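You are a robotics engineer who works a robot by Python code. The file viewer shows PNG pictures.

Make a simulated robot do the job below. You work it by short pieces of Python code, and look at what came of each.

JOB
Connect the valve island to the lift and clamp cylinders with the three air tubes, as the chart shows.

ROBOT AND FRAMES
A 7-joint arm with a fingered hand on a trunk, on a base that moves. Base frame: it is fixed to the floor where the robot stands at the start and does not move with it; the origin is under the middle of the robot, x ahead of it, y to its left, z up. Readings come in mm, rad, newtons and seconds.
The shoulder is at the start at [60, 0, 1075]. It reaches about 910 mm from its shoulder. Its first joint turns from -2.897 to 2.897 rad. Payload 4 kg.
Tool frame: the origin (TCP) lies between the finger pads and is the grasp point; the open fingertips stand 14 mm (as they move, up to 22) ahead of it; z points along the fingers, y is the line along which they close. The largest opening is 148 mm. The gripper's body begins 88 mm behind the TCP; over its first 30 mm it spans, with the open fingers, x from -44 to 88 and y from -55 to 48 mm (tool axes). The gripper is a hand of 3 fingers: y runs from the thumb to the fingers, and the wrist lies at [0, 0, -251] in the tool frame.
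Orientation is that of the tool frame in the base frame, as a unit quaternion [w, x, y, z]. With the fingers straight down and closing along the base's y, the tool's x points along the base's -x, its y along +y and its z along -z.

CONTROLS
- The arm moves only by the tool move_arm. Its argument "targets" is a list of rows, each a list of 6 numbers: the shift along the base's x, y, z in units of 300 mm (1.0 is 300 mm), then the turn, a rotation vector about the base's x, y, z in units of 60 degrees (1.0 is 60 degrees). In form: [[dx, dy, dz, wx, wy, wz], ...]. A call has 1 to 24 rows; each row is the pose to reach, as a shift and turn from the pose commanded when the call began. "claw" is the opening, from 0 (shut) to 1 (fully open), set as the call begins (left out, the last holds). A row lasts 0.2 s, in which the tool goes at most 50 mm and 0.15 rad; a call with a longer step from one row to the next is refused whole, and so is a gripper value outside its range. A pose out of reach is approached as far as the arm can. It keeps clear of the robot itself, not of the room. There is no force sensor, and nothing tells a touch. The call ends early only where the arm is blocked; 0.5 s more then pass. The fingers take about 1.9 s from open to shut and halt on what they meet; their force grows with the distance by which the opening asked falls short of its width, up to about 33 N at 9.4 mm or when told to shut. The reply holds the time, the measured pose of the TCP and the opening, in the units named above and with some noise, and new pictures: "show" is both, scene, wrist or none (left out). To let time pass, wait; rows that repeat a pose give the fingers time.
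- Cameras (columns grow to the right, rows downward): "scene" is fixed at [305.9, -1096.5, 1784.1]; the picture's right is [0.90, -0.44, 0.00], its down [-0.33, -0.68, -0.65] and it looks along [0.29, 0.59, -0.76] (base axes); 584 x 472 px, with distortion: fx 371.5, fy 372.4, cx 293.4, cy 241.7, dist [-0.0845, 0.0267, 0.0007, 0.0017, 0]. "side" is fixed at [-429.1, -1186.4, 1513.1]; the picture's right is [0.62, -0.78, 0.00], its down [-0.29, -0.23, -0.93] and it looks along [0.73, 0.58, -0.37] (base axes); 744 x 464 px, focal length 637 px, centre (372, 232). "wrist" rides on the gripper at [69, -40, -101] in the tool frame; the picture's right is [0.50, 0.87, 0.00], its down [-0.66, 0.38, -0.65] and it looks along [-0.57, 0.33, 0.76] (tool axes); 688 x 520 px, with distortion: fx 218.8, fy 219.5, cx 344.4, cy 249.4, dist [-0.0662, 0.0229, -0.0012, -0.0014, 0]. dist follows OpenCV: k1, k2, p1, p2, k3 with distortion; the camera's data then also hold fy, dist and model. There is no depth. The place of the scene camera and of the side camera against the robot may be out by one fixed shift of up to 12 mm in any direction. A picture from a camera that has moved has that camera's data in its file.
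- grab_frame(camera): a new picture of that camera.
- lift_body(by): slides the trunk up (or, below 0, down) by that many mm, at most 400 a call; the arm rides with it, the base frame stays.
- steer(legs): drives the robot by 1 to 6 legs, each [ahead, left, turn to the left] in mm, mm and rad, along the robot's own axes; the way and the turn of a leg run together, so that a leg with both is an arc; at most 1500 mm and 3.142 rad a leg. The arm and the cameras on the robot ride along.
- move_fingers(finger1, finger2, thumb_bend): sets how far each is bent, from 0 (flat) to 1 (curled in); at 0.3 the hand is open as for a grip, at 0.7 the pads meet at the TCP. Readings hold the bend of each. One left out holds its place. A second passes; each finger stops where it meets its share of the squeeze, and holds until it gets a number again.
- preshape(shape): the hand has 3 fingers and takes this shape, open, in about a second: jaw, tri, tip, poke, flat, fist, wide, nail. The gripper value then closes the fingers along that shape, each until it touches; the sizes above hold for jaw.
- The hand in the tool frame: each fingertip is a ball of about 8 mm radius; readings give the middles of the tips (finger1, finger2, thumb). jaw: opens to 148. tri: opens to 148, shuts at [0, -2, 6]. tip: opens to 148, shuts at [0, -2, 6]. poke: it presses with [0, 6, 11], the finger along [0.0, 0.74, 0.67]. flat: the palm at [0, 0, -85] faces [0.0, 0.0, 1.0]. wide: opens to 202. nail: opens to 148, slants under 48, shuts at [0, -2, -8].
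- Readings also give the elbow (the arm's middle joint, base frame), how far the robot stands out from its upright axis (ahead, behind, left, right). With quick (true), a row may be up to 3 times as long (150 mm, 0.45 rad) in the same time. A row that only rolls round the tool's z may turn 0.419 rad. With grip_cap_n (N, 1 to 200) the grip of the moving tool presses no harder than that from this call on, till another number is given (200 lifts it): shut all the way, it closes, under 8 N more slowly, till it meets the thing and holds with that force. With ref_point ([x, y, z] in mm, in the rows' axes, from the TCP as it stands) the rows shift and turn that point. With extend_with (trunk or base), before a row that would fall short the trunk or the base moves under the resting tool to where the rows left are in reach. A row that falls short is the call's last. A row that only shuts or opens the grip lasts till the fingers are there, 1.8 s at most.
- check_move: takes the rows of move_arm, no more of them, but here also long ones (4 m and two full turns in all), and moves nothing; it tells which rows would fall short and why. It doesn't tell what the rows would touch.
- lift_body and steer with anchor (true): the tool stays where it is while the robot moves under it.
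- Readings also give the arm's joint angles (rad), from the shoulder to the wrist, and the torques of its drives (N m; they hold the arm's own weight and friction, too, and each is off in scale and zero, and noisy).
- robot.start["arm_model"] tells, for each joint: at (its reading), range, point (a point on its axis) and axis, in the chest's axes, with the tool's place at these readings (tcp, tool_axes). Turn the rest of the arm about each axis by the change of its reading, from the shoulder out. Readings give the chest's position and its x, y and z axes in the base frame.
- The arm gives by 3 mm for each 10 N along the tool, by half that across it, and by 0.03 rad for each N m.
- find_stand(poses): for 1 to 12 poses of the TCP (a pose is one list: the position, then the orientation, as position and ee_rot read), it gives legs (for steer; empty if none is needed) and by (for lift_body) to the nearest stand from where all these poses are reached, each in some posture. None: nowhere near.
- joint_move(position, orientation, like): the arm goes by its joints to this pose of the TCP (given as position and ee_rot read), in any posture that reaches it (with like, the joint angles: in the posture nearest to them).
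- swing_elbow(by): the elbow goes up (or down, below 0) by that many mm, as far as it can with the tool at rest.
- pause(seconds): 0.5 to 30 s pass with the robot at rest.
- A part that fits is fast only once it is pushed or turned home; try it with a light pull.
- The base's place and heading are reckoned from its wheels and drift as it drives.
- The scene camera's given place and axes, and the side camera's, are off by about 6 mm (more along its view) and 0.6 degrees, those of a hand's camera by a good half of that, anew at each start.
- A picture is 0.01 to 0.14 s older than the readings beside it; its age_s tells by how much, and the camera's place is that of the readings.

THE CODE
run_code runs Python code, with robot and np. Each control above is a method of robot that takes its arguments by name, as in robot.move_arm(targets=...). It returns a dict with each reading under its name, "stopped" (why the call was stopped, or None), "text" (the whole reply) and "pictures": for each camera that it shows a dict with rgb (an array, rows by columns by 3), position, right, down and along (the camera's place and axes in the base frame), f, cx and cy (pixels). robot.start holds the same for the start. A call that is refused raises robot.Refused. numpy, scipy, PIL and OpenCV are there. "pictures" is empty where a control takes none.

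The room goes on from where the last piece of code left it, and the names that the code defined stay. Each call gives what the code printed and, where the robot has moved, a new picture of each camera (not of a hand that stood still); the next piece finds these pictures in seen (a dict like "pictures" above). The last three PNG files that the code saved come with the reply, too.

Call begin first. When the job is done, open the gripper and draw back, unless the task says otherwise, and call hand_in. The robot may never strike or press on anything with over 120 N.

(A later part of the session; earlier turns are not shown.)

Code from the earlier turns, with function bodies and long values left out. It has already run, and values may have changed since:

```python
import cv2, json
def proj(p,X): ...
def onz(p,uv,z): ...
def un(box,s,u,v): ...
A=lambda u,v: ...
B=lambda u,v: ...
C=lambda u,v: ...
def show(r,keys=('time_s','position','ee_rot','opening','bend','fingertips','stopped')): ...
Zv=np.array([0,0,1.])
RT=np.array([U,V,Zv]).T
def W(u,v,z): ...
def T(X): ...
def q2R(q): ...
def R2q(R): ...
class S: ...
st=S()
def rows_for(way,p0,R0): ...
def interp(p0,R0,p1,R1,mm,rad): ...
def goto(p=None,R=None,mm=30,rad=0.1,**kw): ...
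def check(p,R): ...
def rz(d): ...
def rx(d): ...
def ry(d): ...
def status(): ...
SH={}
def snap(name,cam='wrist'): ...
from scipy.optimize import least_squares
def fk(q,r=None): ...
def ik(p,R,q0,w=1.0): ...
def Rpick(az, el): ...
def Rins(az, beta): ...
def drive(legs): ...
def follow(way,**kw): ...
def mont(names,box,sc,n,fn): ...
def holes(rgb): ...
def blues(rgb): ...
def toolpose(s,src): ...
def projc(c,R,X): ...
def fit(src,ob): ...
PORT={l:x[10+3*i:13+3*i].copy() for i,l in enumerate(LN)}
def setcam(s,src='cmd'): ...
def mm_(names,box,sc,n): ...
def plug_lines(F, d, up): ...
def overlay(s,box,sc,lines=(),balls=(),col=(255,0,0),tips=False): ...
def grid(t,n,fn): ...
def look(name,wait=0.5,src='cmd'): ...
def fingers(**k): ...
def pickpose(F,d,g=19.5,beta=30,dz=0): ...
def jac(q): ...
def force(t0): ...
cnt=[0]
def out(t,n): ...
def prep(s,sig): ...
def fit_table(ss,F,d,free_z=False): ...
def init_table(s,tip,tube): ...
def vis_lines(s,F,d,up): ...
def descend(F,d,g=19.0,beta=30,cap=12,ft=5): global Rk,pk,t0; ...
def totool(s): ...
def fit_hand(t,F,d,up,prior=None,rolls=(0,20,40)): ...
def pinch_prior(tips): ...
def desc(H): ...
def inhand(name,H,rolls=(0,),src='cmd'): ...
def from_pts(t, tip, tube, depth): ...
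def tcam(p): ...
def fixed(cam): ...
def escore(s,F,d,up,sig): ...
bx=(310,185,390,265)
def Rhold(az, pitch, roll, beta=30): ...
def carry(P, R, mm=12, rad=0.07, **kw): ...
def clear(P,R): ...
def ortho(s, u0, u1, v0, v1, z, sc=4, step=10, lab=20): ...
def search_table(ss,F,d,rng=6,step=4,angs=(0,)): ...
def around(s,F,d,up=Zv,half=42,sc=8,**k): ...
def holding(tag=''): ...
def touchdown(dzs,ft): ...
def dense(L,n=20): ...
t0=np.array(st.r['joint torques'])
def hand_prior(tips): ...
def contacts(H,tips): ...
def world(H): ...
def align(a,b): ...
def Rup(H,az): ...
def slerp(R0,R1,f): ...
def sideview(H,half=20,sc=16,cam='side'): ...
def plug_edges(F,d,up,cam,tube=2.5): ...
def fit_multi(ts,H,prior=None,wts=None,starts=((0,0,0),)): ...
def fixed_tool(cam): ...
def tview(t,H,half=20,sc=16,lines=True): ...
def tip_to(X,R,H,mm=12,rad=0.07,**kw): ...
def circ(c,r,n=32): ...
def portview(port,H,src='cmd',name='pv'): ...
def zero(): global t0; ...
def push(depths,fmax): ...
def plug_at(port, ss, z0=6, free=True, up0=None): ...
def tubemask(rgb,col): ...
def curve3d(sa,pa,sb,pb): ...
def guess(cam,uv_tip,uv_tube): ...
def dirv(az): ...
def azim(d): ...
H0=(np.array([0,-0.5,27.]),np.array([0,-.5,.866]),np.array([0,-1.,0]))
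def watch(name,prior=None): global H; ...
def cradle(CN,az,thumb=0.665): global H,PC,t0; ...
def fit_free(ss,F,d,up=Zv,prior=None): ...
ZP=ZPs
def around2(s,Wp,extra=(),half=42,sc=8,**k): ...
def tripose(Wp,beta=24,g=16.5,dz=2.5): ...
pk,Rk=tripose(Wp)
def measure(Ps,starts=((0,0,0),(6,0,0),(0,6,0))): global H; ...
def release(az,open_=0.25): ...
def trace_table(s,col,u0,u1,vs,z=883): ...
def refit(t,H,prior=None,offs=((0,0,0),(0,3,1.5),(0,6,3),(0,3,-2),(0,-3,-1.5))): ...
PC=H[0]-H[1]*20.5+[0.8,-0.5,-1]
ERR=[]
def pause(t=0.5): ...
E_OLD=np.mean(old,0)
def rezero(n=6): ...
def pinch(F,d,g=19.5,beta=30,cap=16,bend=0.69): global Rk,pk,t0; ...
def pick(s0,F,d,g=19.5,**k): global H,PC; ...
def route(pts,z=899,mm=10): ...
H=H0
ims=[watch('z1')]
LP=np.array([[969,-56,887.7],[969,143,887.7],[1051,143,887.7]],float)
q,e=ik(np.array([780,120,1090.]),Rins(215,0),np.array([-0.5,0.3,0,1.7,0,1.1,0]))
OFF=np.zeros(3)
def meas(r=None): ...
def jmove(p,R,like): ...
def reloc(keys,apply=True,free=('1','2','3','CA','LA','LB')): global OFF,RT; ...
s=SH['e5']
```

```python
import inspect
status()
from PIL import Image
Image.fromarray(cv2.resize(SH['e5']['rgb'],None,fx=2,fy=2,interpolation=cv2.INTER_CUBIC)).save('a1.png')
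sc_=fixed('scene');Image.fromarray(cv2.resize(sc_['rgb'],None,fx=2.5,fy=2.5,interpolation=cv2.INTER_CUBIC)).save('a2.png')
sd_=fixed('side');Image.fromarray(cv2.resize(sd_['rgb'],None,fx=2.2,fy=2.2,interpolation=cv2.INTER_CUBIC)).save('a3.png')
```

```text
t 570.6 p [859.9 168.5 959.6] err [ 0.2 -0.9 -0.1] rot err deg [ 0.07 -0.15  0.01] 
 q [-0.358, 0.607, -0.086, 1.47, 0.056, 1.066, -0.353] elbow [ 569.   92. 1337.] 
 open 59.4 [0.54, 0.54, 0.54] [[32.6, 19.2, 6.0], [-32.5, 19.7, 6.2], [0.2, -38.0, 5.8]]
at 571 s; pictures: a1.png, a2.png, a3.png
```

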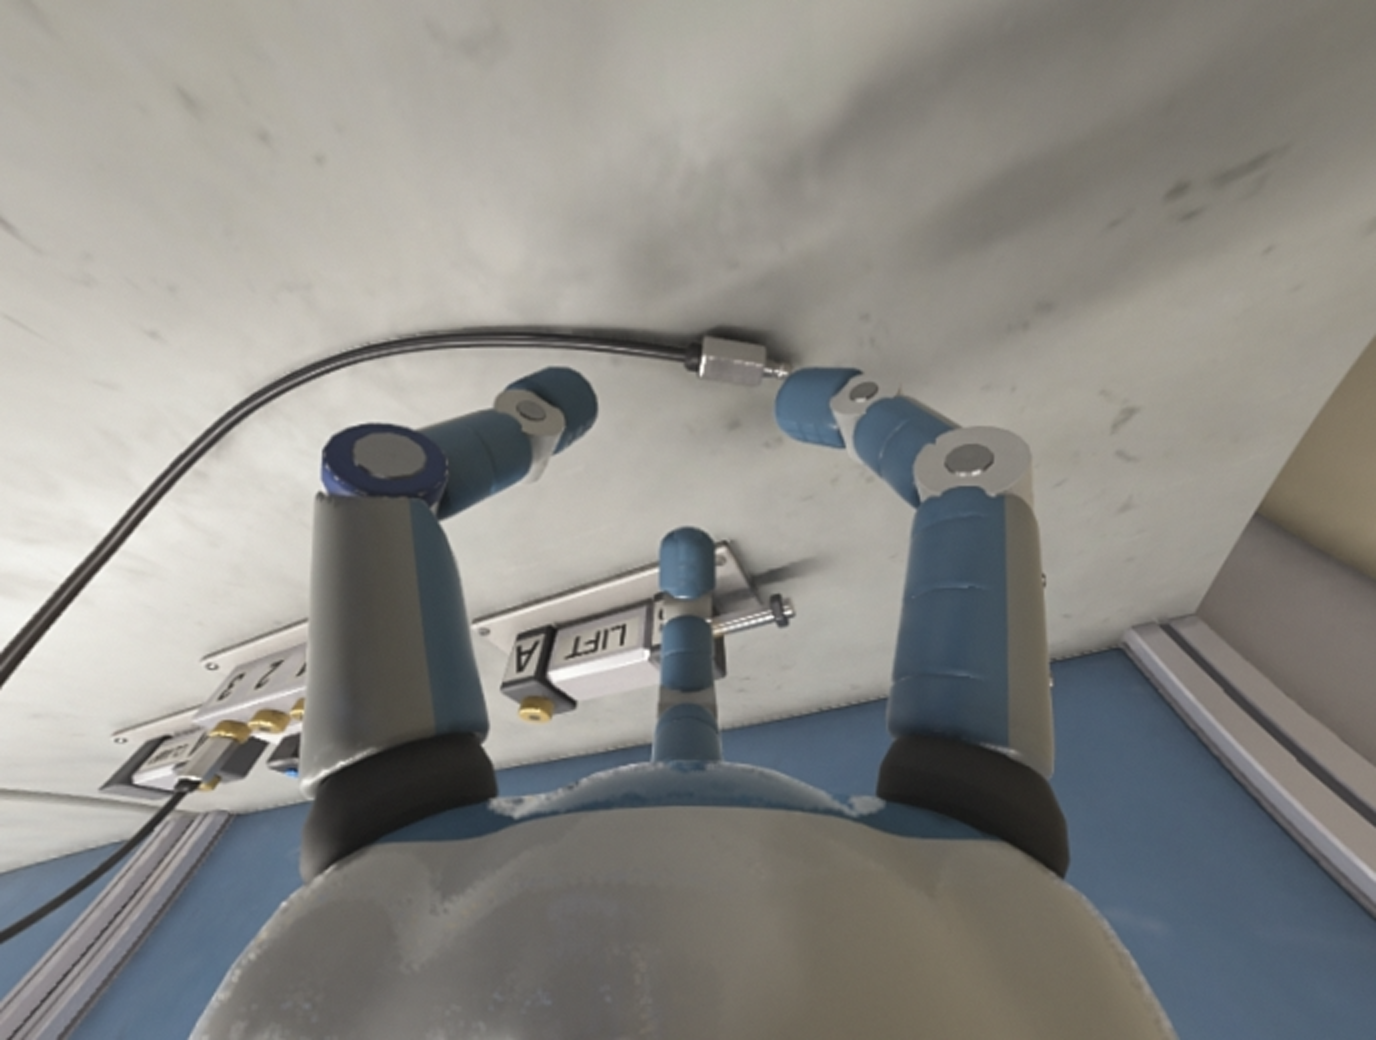

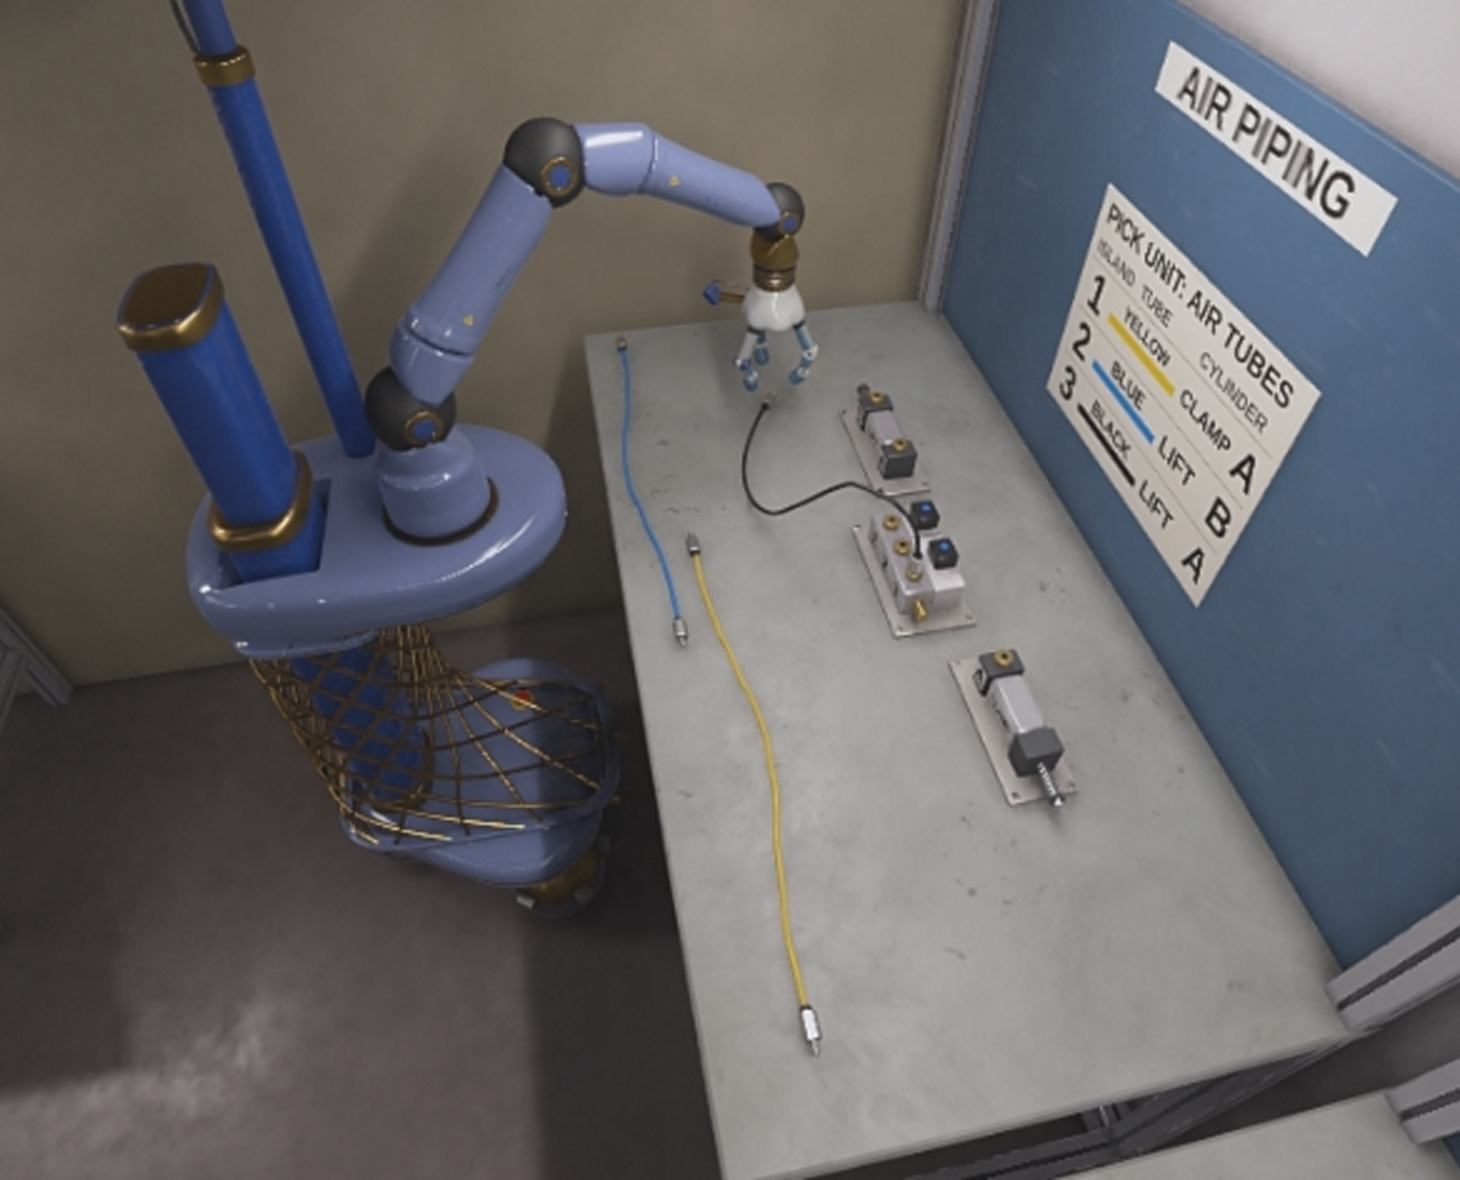

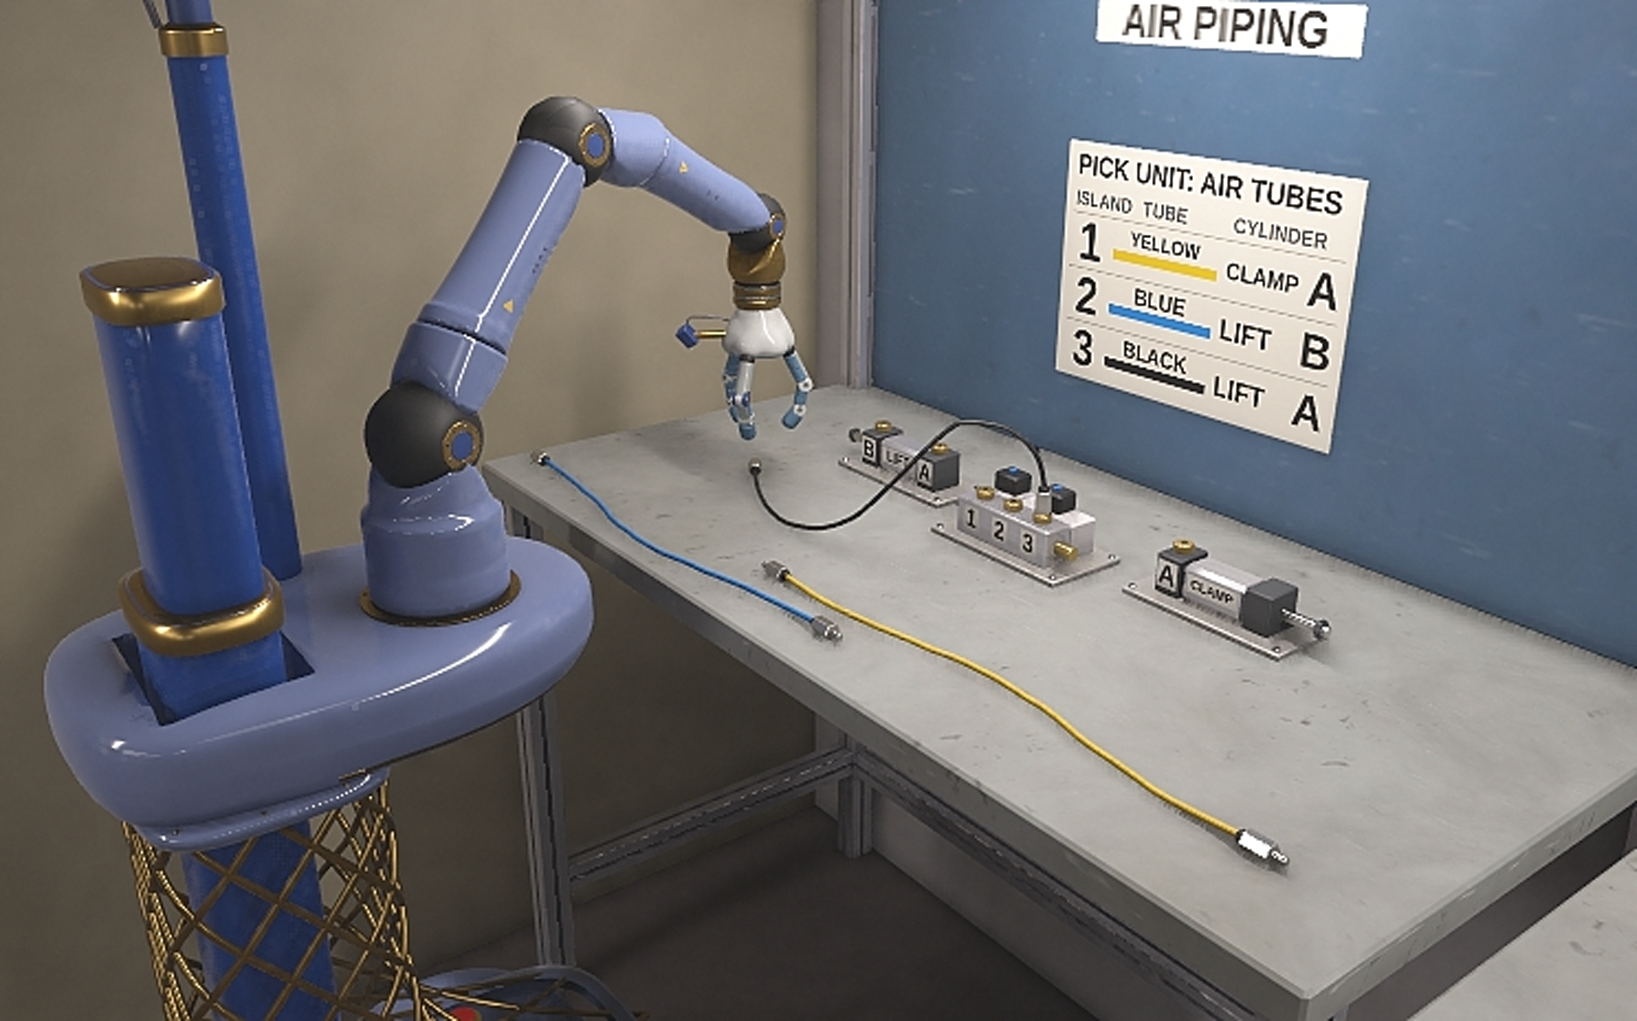

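```python
print(ZP)
F,d=search_table([SH['e5']],np.array([871,198,ZP]),dirv(55),rng=6,angs=(-8,0,8))
PV=np.array([0,8.7,6.])
def vpose(F,d,g=16,dz=0):
    R=Rins(azim(d)+180,0);return F-d*g-R@PV+[0,0,dz+0.3],R
p,R=vpose(F,d)
goto(p+[0,0,40],R,mm=20,claw=0.35);s1=look('v1')
goto(p+[0,0,18],R,mm=12);s2=look('v2')
F,d=search_table([s1,s2],F,d,rng=2)
status()
out([around(SH['e5'],F,d),around(s1,F,d),around(s2,F,d)],3)
```

```text
887.7
score 9.1 [871.3 198.2 887.7] az 56.0
score 8.9 [871.1 197.2 887.7] az 56.1
t 573.6 p [857.9 178.5 912.6] err [0.4 0.7 0.6] rot err deg [ 0.11 -0.02 -0.08] 
 q [-0.316, 0.672, 0.003, 1.513, -0.003, 0.958, -0.658] elbow [ 586.   91. 1320.] 
 open 51.2 [0.56, 0.56, 0.56] [[29.1, 17.3, 5.7], [-29.6, 17.4, 6.3], [-0.5, -34.7, 5.8]]
at 574 s; pictures: scene, wrist, side
```

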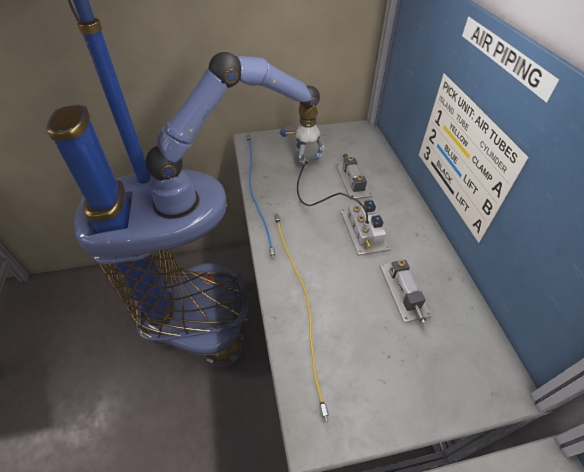

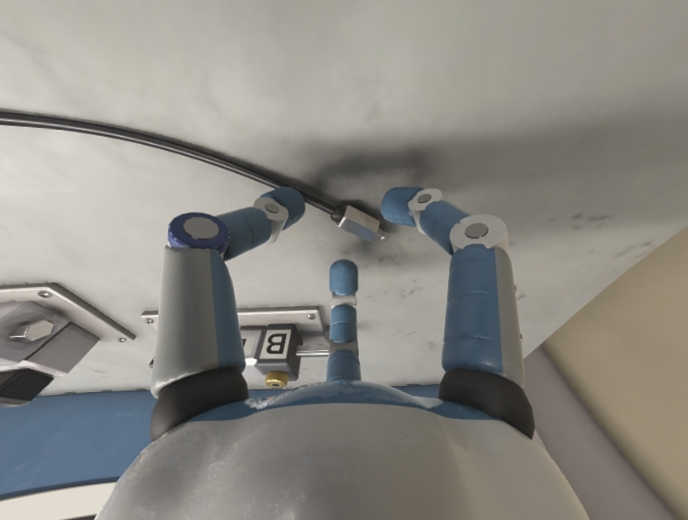

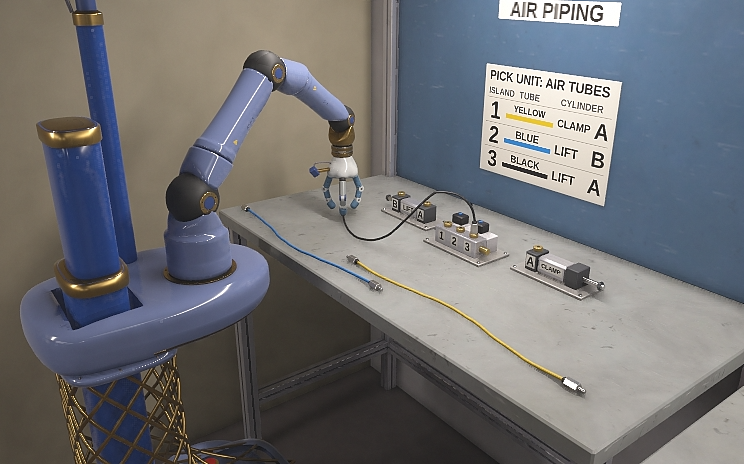

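```python
def vpinch(F,d,g=16,cap=16,bend=0.69):
    global pk,Rk,H,PC
    pk,Rk=vpose(F,d,g)
    goto(pk+[0,0,16],Rk,mm=10,claw=0.21,grip_cap_n=cap);fingers(thumb_bend=0.0)
    goto(pk+[0,0,6],Rk,mm=4);zero()
    dz=touchdown([3,2,1.5,1,.5,0,-.5,-1,-1.5,-2],1.0)
    fingers(finger1=bend,finger2=bend);pause();print(force(t0).round(1));holding()
    H=(Rk.T@(F-st.p),Rk.T@d,Rk.T@Zv)
    tp=np.array(st.r['fingertips']);PC=(tp[0]+tp[1])/2
vpinch(F,d)
t_a=totool(look('r0'))
goto(pk+[0,0,12],Rk,mm=4);t=totool(look('r1'));holding()
H=refit(t,H,offs=((0,0,0),(0,-3,0),(0,0,2)))
out([overlay(t_a,bx,7,tips=True),overlay(t,bx,7,vis_lines(t,*H),tips=True)],2)
```

```text
tips [[16.0, 8.9, 2.5], [-16.1, 9.5, 3.4], [-0.6, -79.9, 3.2]] [0.65, 0.65, 0.38]
3 [-0.2 -0.   0.1]; 2 [-0.1 -0.   0.3]; 1.5 [-0.   0.   0.1]; 1 [-0.1  0.  -0. ]; 0.5 [-0.2 -0.   0.2]; 0 [-0.2  0.2  0.5]; -0.5 [-0.   0.1  0.3]; -1 [-0.3  0.1  0.5]; -1.5 [-0.2  0.2  0.7]; -2 [-0.2  0.1  0.8]; 
tips [[15.7, 7.8, 8.1], [-14.4, 7.5, 8.2], [0.6, -118.3, -19.2]] [0.65, 0.64, 0.09]
[-1.3  0.5 10.8]
 pinch 28.9 [[14.5, 7.4, 8.0], [-14.4, 7.5, 8.2], [0.6, -118.3, -19.2]]
 pinch 22.7 [[10.4, 11.1, 8.0], [-12.1, 8.3, 9.2], [-0.6, -119.3, -20.0]]
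7.68 F [-1.1 27.2 10.5] d [-0.059  0.982 -0.18 ] beta -100.4 side -3.4 tip [-1.9 41.4  7.9] [(11.8, -16.0), (13.0, -17.6), (57.0, -138.3)]
6.57 F [-3.  27.4  9.3] d [ 0.085  0.996 -0.01 ] beta -90.6 side 4.9 tip [-1.8 41.9  9.2] [(14.8, -15.1), (7.4, -19.8), (34.3, -145.7)]
6.35 F [ 4.  18.9 -2.6] d [0.021 0.995 0.098] beta -84.4 side 1.2 tip [ 4.3 33.3 -1.2] [(13.1, -6.6), (20.4, -9.7), (4.1, -139.3)]
at 591 s; pictures: scene, wrist, side, o57.png
```

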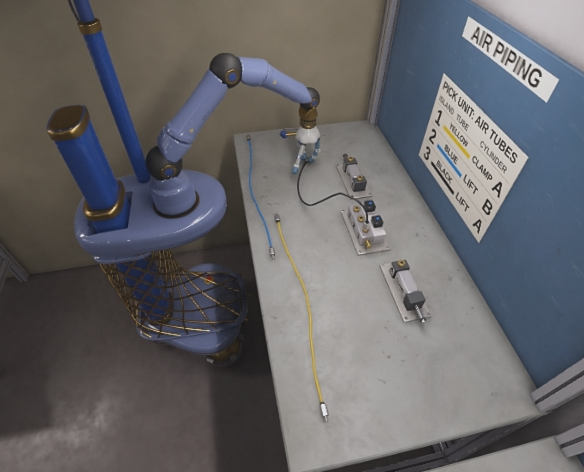

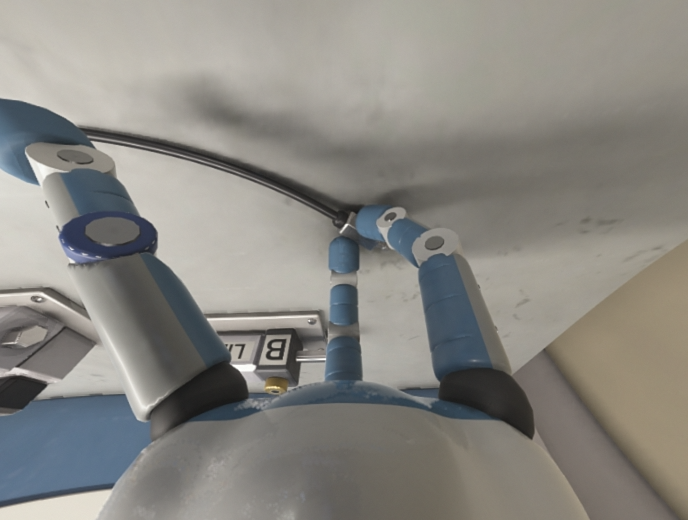

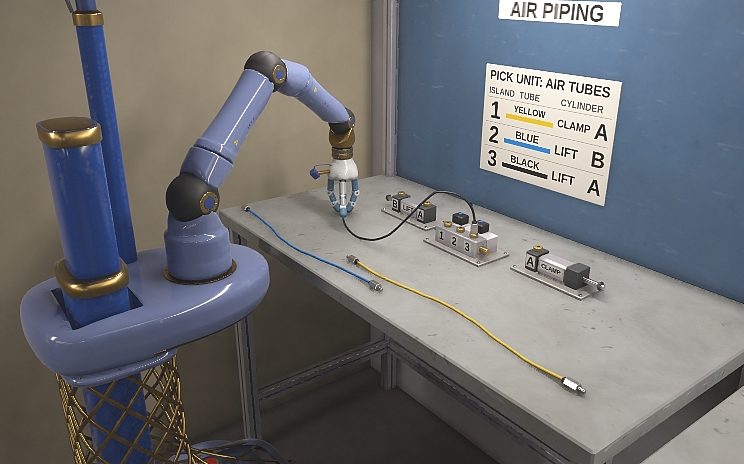

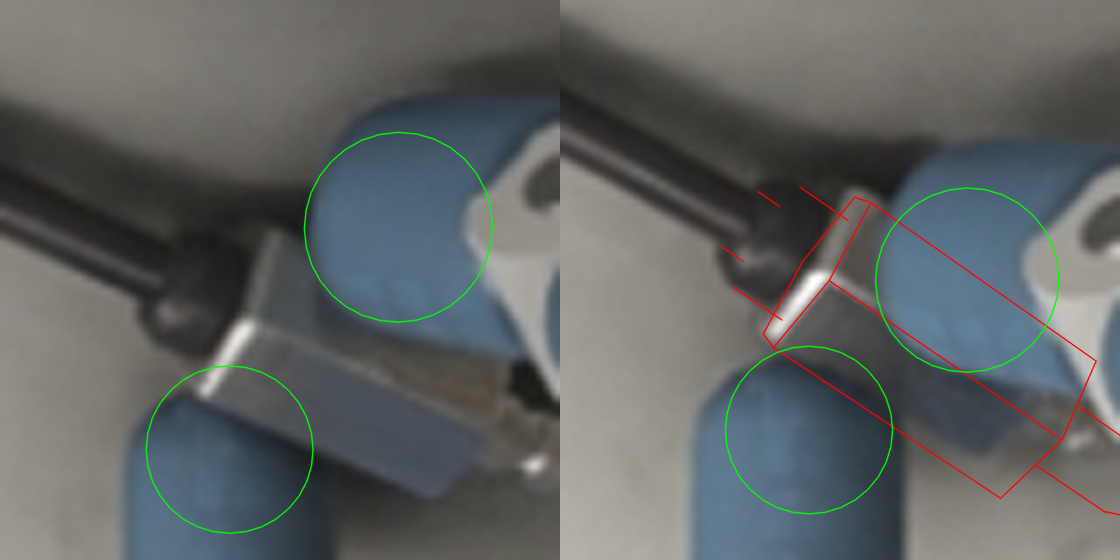

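```python
fingers(finger1=0.58,finger2=0.58)
goto(st.p+[0,0,25],mm=8);s1=look('v1')
F,d=search_table([s1],F,d,rng=4,angs=(-6,0,6))
goto(st.p+[0,0,40],mm=15)
st.r=robot.preshape(shape='nail')
for c in (0.35,0.3,0.25,0.2,0.15,0.1,0.05,0.0):
    goto(claw=c);pause();print(c,st.r['opening'],st.r['bend'],st.r['fingertips'])
    if c in(0.2,0.1): look('n%d'%(c*100))
goto(claw=0.3)
out([around(s1,F,d,half=40,sc=7),cv2.resize(SH['n20']['rgb'][150:430,200:480],None,fx=2,fy=2,interpolation=cv2.INTER_CUBIC),cv2.resize(SH['n10']['rgb'][150:430,200:480],None,fx=2,fy=2,interpolation=cv2.INTER_CUBIC)],3)
```

```text
tips [[25.7, 14.8, 5.9], [-26.1, 15.1, 7.7], [0.5, -118.5, -19.9]] [0.58, 0.58, 0.09]
score 8.5 [872.5 197.2 887.7] az 54.2
0.35 50.7 [0.59, 0.59, 0.49] [[29.2, 16.9, -6.1], [-29.1, 16.3, -6.3], [-0.3, -33.5, -5.9]]
0.3 43.1 [0.62, 0.62, 0.51] [[26.3, 15.2, -7.8], [-26.0, 14.6, -8.1], [-0.5, -29.9, -7.9]]
0.25 36.3 [0.65, 0.64, 0.53] [[22.8, 13.0, -8.3], [-23.3, 13.2, -7.7], [-0.1, -27.7, -8.7]]
0.2 28.9 [0.67, 0.67, 0.55] [[19.4, 11.6, -7.7], [-19.6, 10.9, -8.0], [-0.9, -22.3, -8.0]]
0.15 21.8 [0.69, 0.7, 0.57] [[16.7, 10.0, -7.9], [-16.0, 9.4, -8.6], [0.4, -19.8, -8.4]]
0.1 15.0 [0.72, 0.71, 0.59] [[13.7, 6.6, -8.6], [-13.8, 7.8, -7.7], [0.1, -15.7, -7.5]]
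0.05 7.4 [0.73, 0.73, 0.61] [[9.6, 5.3, -8.1], [-10.5, 5.3, -8.1], [0.1, -12.0, -8.5]]
0.0 0.1 [0.75, 0.75, 0.65] [[5.4, 4.4, -7.8], [-6.0, 3.8, -8.0], [-0.5, -5.8, -8.1]]
at 612 s; pictures: scene, wrist, side, o58.png
```

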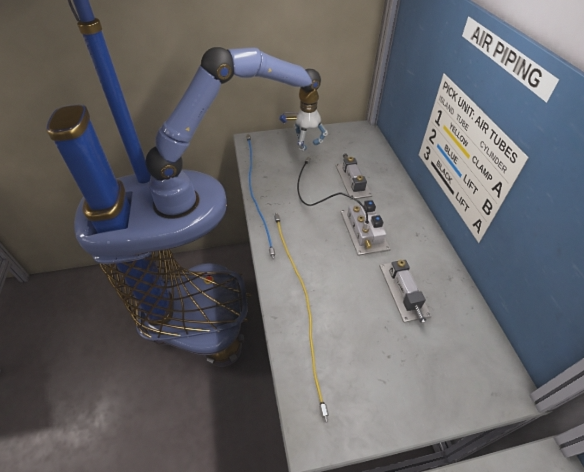

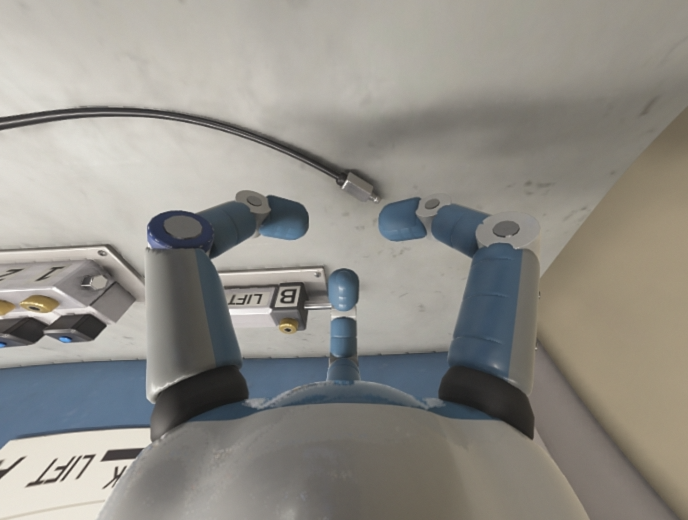

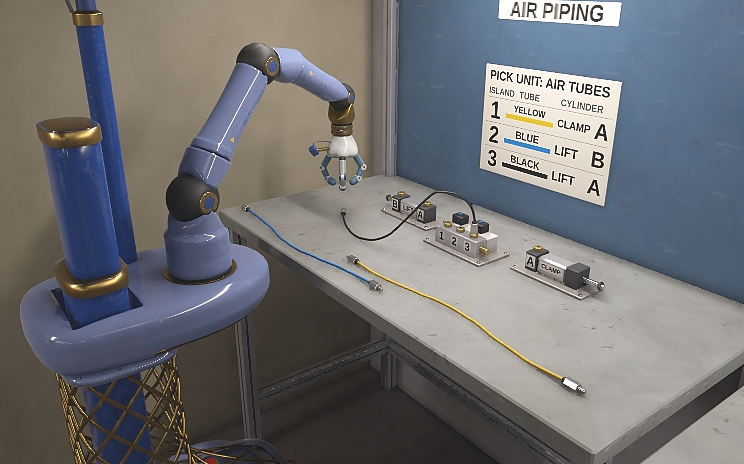

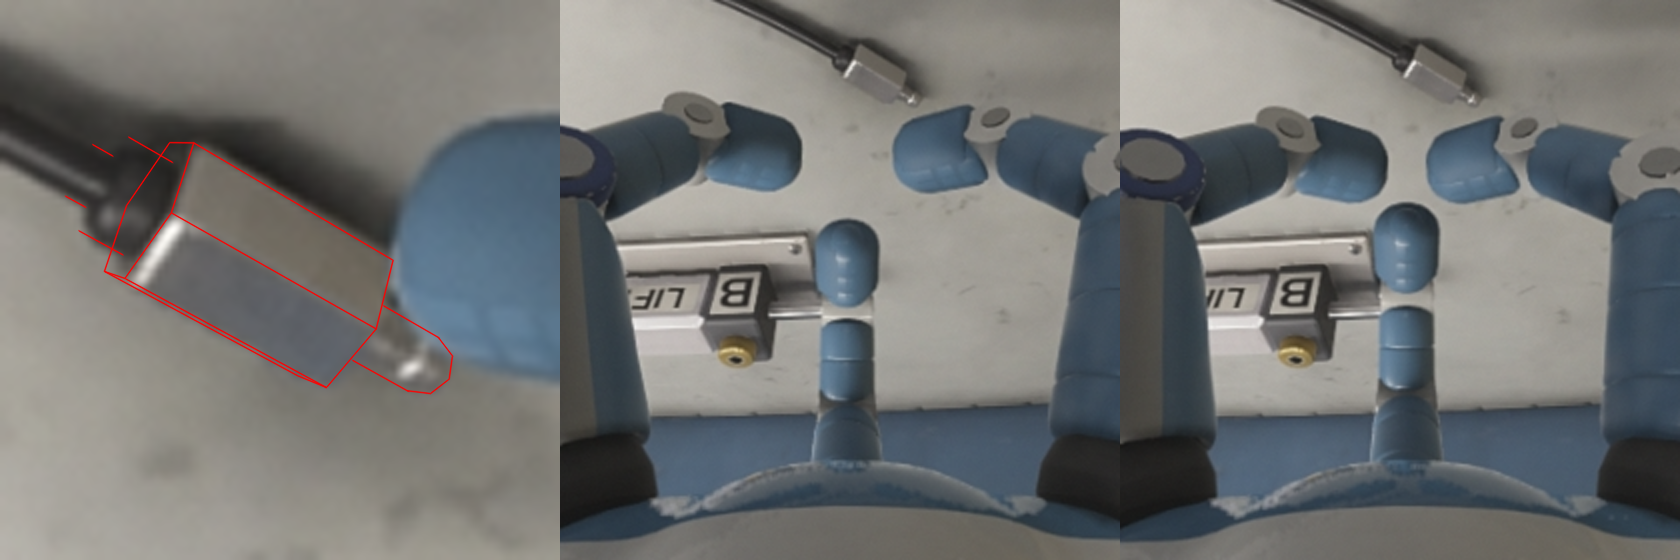

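```python
PN=np.array([0,-4.3,-8.])
def npose(F,d,side=1,g=13):
    # side=1: the two fingers on the left of the plug
    R=Rins(azim(d)+90*side+180,0);return F-d*g-R@PN+[0,0,0.3],R
pk,Rk=npose(F,d)
goto(pk+[0,0,55],Rk,mm=20,rad=0.13);s1=look('v1')
goto(pk+[0,0,28],Rk,mm=10);s2=look('v2')
F,d=search_table([s1,s2],F,d,rng=2)
pk,Rk=npose(F,d)
goto(pk+[0,0,9],Rk,mm=6,claw=0.27);zero()
dz=touchdown([6,4,3,2,1.5,1,.5,0,-.5,-1,-1.5,-2],1.2)
t_a=totool(look('r0'));print(st.r['fingertips'])
goto(claw=0.0,grip_cap_n=5);pause(1.0);print(force(t0).round(1),st.r['fingertips'],st.r['opening'])
t_b=totool(look('r1'))
goto(st.p+[0,0,16],mm=8);t=totool(look('r2'));print(st.r['fingertips'],st.r['opening'])
bn=(295,185,395,285)
out([overlay(a,bn,6,tips=True) for a in (t_a,t_b,t)],3)
```

```text
score 6.8 [872.5 198.  887.7] az 53.8
6 [ 0.2 -0.  -0. ]; 4 [-0.1 -0.1  0.5]; 3 [ 0.1 -0.   0.1]; 2 [ 0.2 -0.1  0.1]; 1.5 [0.1 0.  0.2]; 1 [ 0.1 -0.1  0. ]; 0.5 [ 0.2 -0.   0.1]; 0 [ 0.1 -0.1  0.1]; -0.5 [ 0.2 -0.   0.3]; -1 [0.3 0.1 0.5]; -1.5 [0.6 0.4 2.9]; 
[[24.4, 14.0, -8.2], [-23.9, 14.1, -7.5], [0.3, -27.7, -7.1]]
[ 0.3 -0.1  1.5] [[15.2, 9.1, -9.5], [-16.2, 9.9, -9.2], [0.2, -21.5, -7.5]] 22.8
[[14.8, 8.0, -7.1], [-16.2, 9.1, -9.4], [-0.5, -21.1, -9.0]] 23.1
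at 633 s; pictures: scene, wrist, side, o59.png
```

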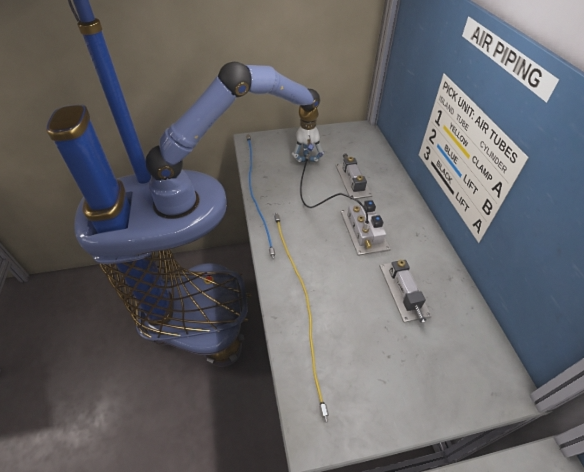

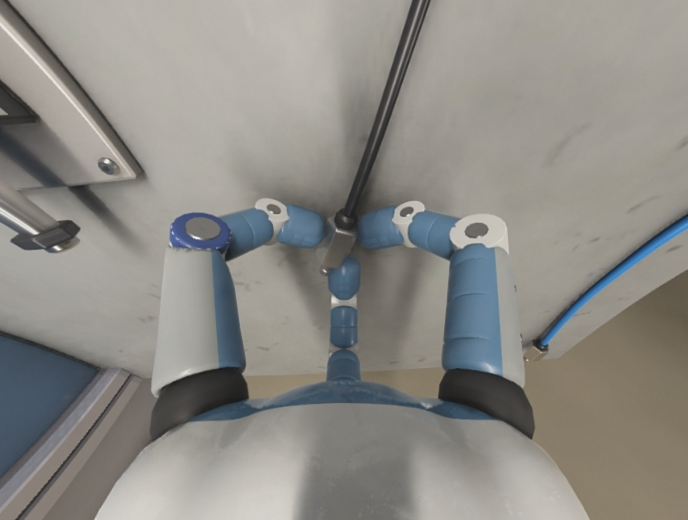

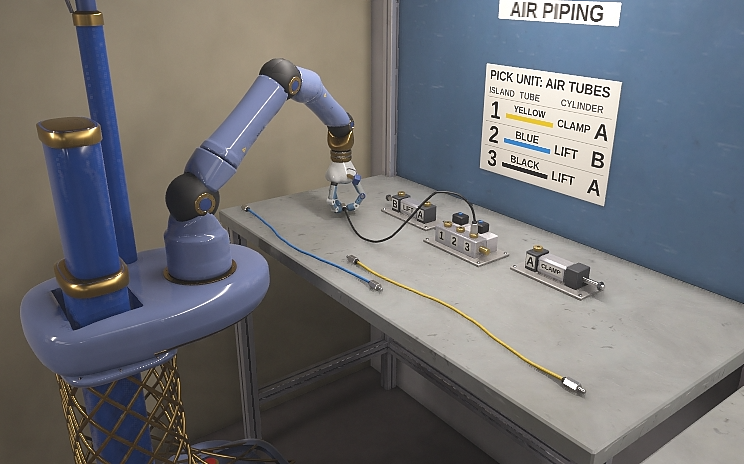

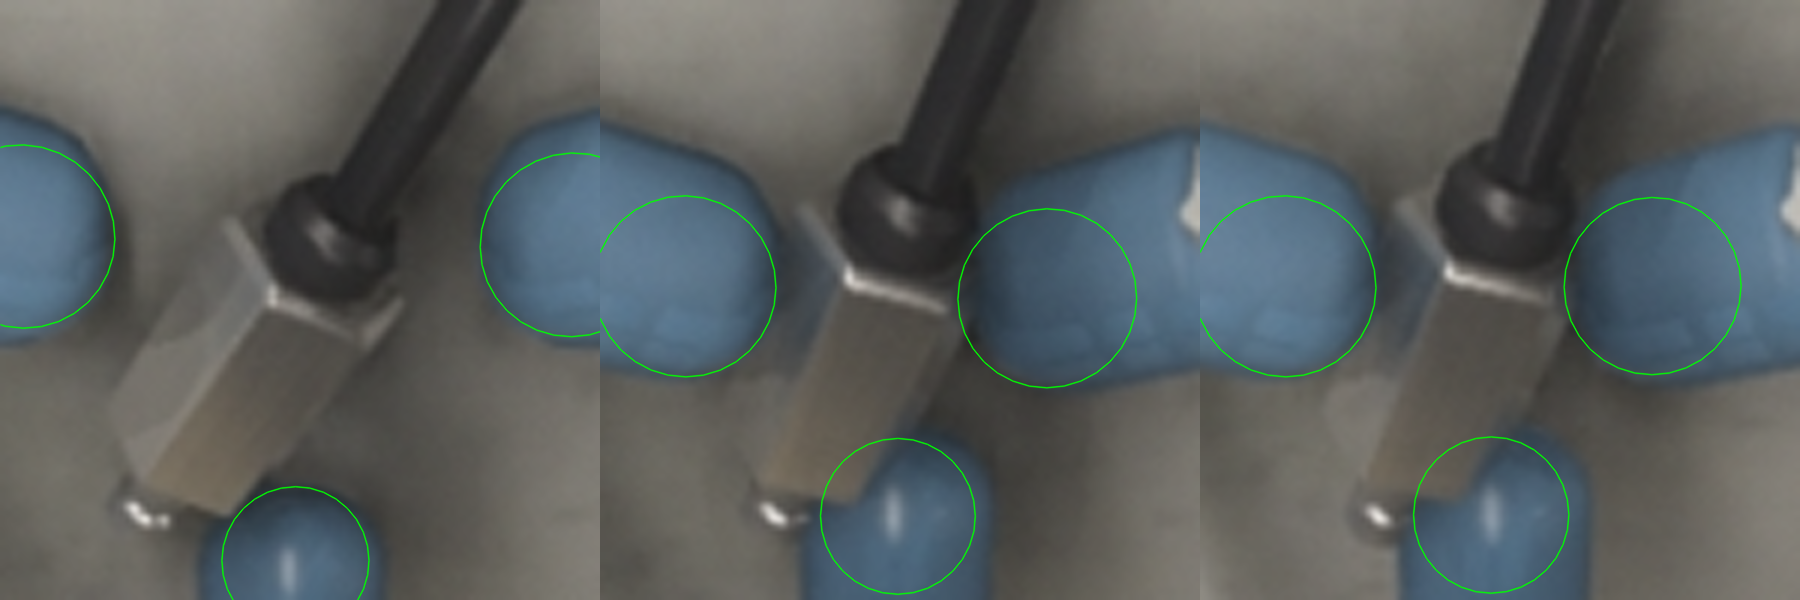

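```python
HN=(np.array([-13,-4.3,-9.]),np.array([-1.,0,0]),np.array([0,0,-1.]))
def ndesc(H): return 'F %s d %s up %s'%(H[0].round(1),H[1].round(3),H[2].round(2))
def nwatch(name='r2'):
    global H
    t=totool(look(name));c=[]
    for o in ((0,0,0),(0,0,-2),(2,0,0),(-2,0,0)):
        h=fit_hand(t,H[0]+o,H[1],H[2],prior=lambda F,d,up:0.05*(F[0]+13)**2+0.02*(F[2]+10)**2,rolls=(0,));c.append((escore(t,*h,0.8),h))
    sc,H=max(c,key=lambda a:a[0]);print(round(sc,1),ndesc(H),st.r['opening'],st.r['fingertips'])
    return overlay(t,bn,6,vis_lines(t,*H))
H=HN;ims=[nwatch()]
PC=PN.copy()
def RN(h,side=1): return Rins(h+90*side+180,0)
def nroute(pts,z=903,side=1,mm=14):
    for u,v,h in pts:
        carry((u,v,z),RN(h,side),mm=mm,rad=0.08)
        print((u,v,h),st.r['opening'],end='; ')
        if st.r['opening']<19: print('grip lost?');return False
    print();return True
nroute([(885,190,30),(895,160,10),(895,110,-5)])
ims.append(nwatch())
out(ims,2)
```

```text
6.1 F [-12.4  -2.3  -8.2] d [-0.981  0.177 -0.073] up [ 0.08  0.   -1.  ] 23.1 [[14.8, 8.0, -7.1], [-16.2, 9.1, -9.4], [-0.5, -21.1, -9.0]]
(885, 190, 30) 23.1; (895, 160, 10) 23.1; (895, 110, -5) 23.1; 
6.2 F [-12.   -2.5  -9.6] d [-0.976  0.217  0.009] up [-0.02 -0.05 -1.  ] 23.6 [[14.7, 8.4, -8.9], [-16.4, 8.8, -9.2], [-0.1, -20.6, -7.6]]
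at 639 s; pictures: scene, wrist, side, o60.png
```

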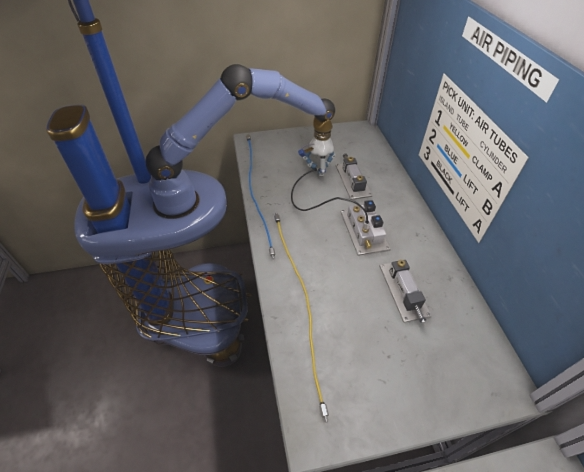

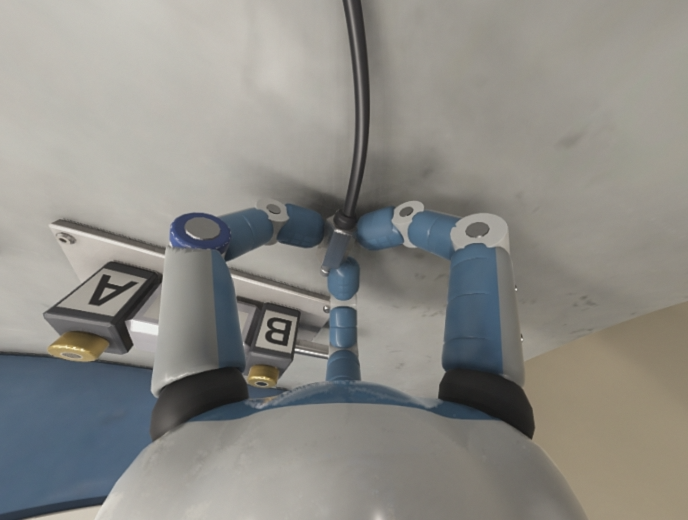

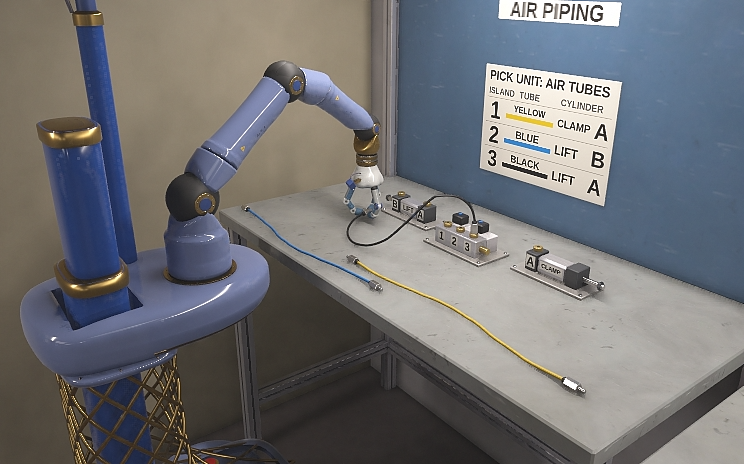

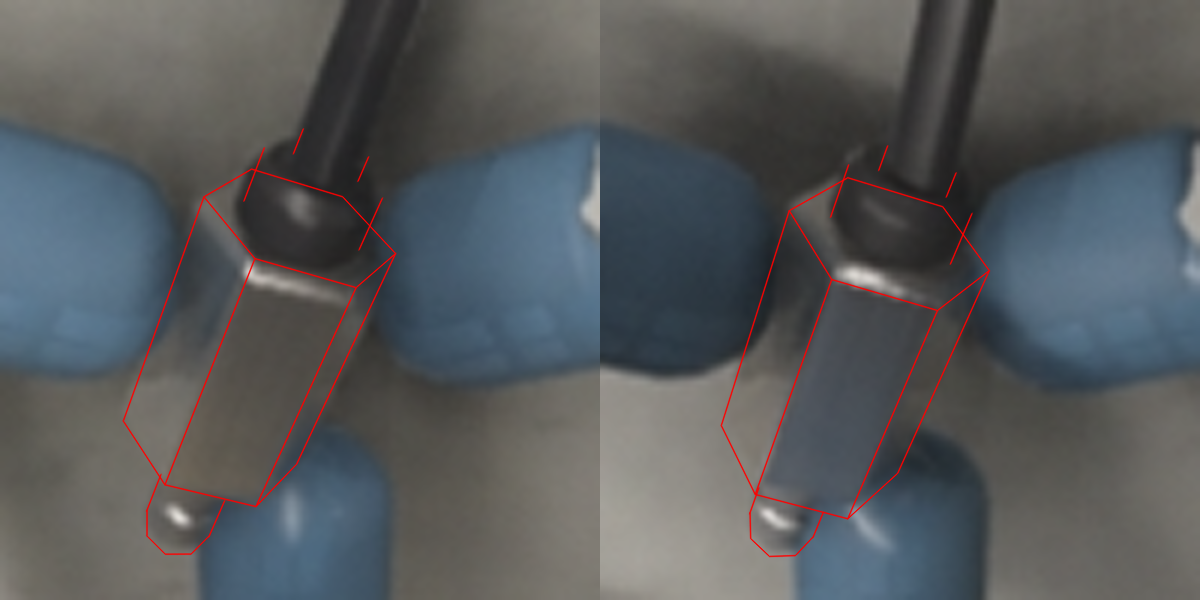

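```python
nroute([(880,60,-15),(865,0,-25),(870,-50,-35)])
ims=[nwatch()]
def views():
    a=fixed('scene')['rgb'][120:300,250:430];b=fixed('side')['rgb'][130:310,310:530]
    return [cv2.resize(a,(600,600),interpolation=cv2.INTER_CUBIC),cv2.resize(b,(733,600),interpolation=cv2.INTER_CUBIC)]
def row(ims):
    h=max(i.shape[0] for i in ims);im=np.hstack([np.pad(i,((0,h-i.shape[0]),(0,0),(0,0))) for i in ims])
    if im.shape[1]>1900: im=cv2.resize(im,None,fx=1900/im.shape[1],fy=1900/im.shape[1],interpolation=cv2.INTER_AREA)
    cnt[0]+=1;Image.fromarray(im).save('o%d.png'%cnt[0])
row(ims+views())
```

```text
(880, 60, -15) 23.6; (865, 0, -25) 23.0; (870, -50, -35) 23.0; 
7.0 F [-11.4  -2.5  -8.5] d [-0.982  0.186 -0.04 ] up [ 0.02 -0.11 -0.99] 23.0 [[16.1, 7.8, -8.6], [-16.4, 8.8, -9.2], [-0.3, -19.3, -8.0]]
at 643 s; pictures: scene, wrist, side, o61.png
```

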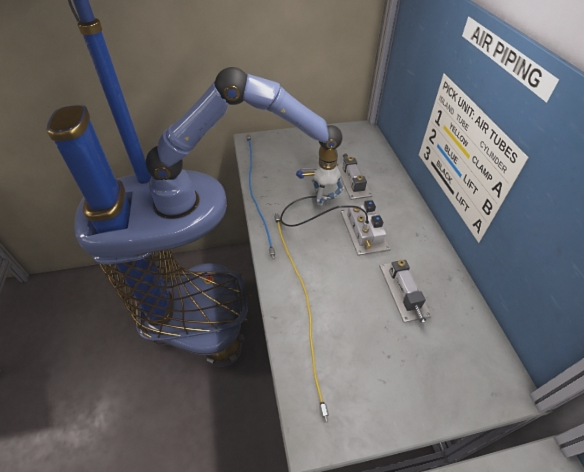

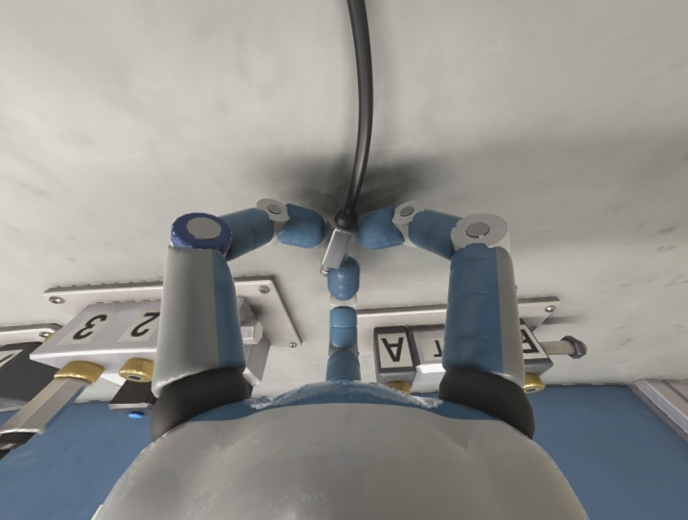

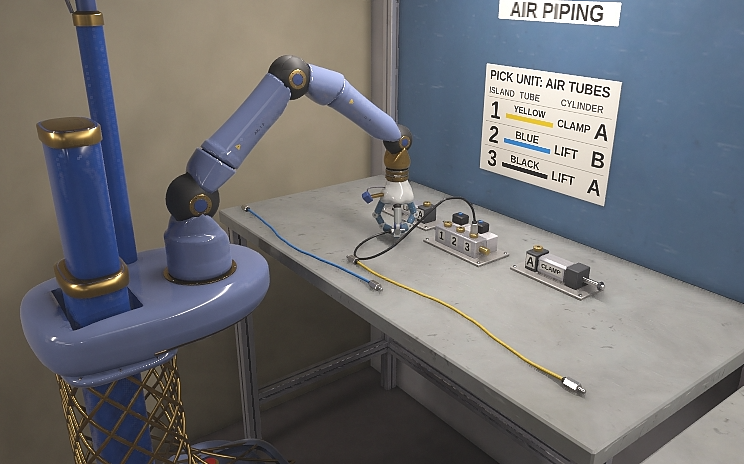

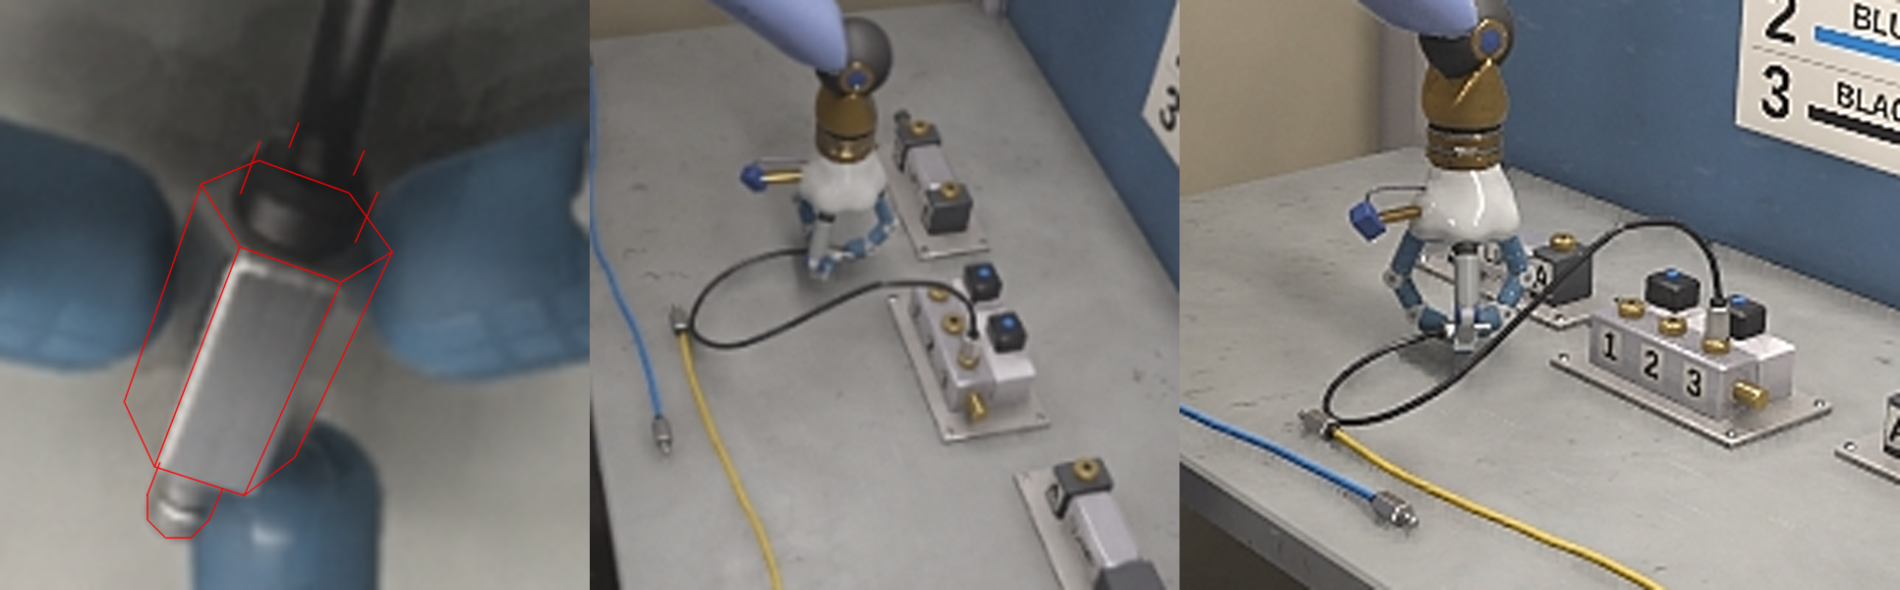

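```python
s0=look('c0')
nroute([(890,-82,-38)],z=906)
s1=look('c1')
def cross(im,u0,u1,v0,v1,sc,P,col=(0,255,0)):
    x,y=int((v1-P[1])*sc),int((u1-P[0])*sc);cv2.line(im,(x,y-60),(x,y+10),col,1);cv2.line(im,(x-10,y),(x+60,y),col,1);return im
CN=np.array([917,-106.])
row([cross(ortho(s,895,975,-150,-70,887.7,7),895,975,-150,-70,7,CN) for s in (s0,s1)]+[nwatch()])
```

```text
(890, -82, -38) 23.0; 
8.0 F [-11.2  -2.5  -8.6] d [-0.981  0.19  -0.04 ] up [ 0.02 -0.11 -0.99] 23.0 [[16.1, 7.8, -8.6], [-16.4, 8.8, -9.2], [-0.3, -19.3, -8.0]]
at 646 s; pictures: scene, wrist, side, o62.png
```

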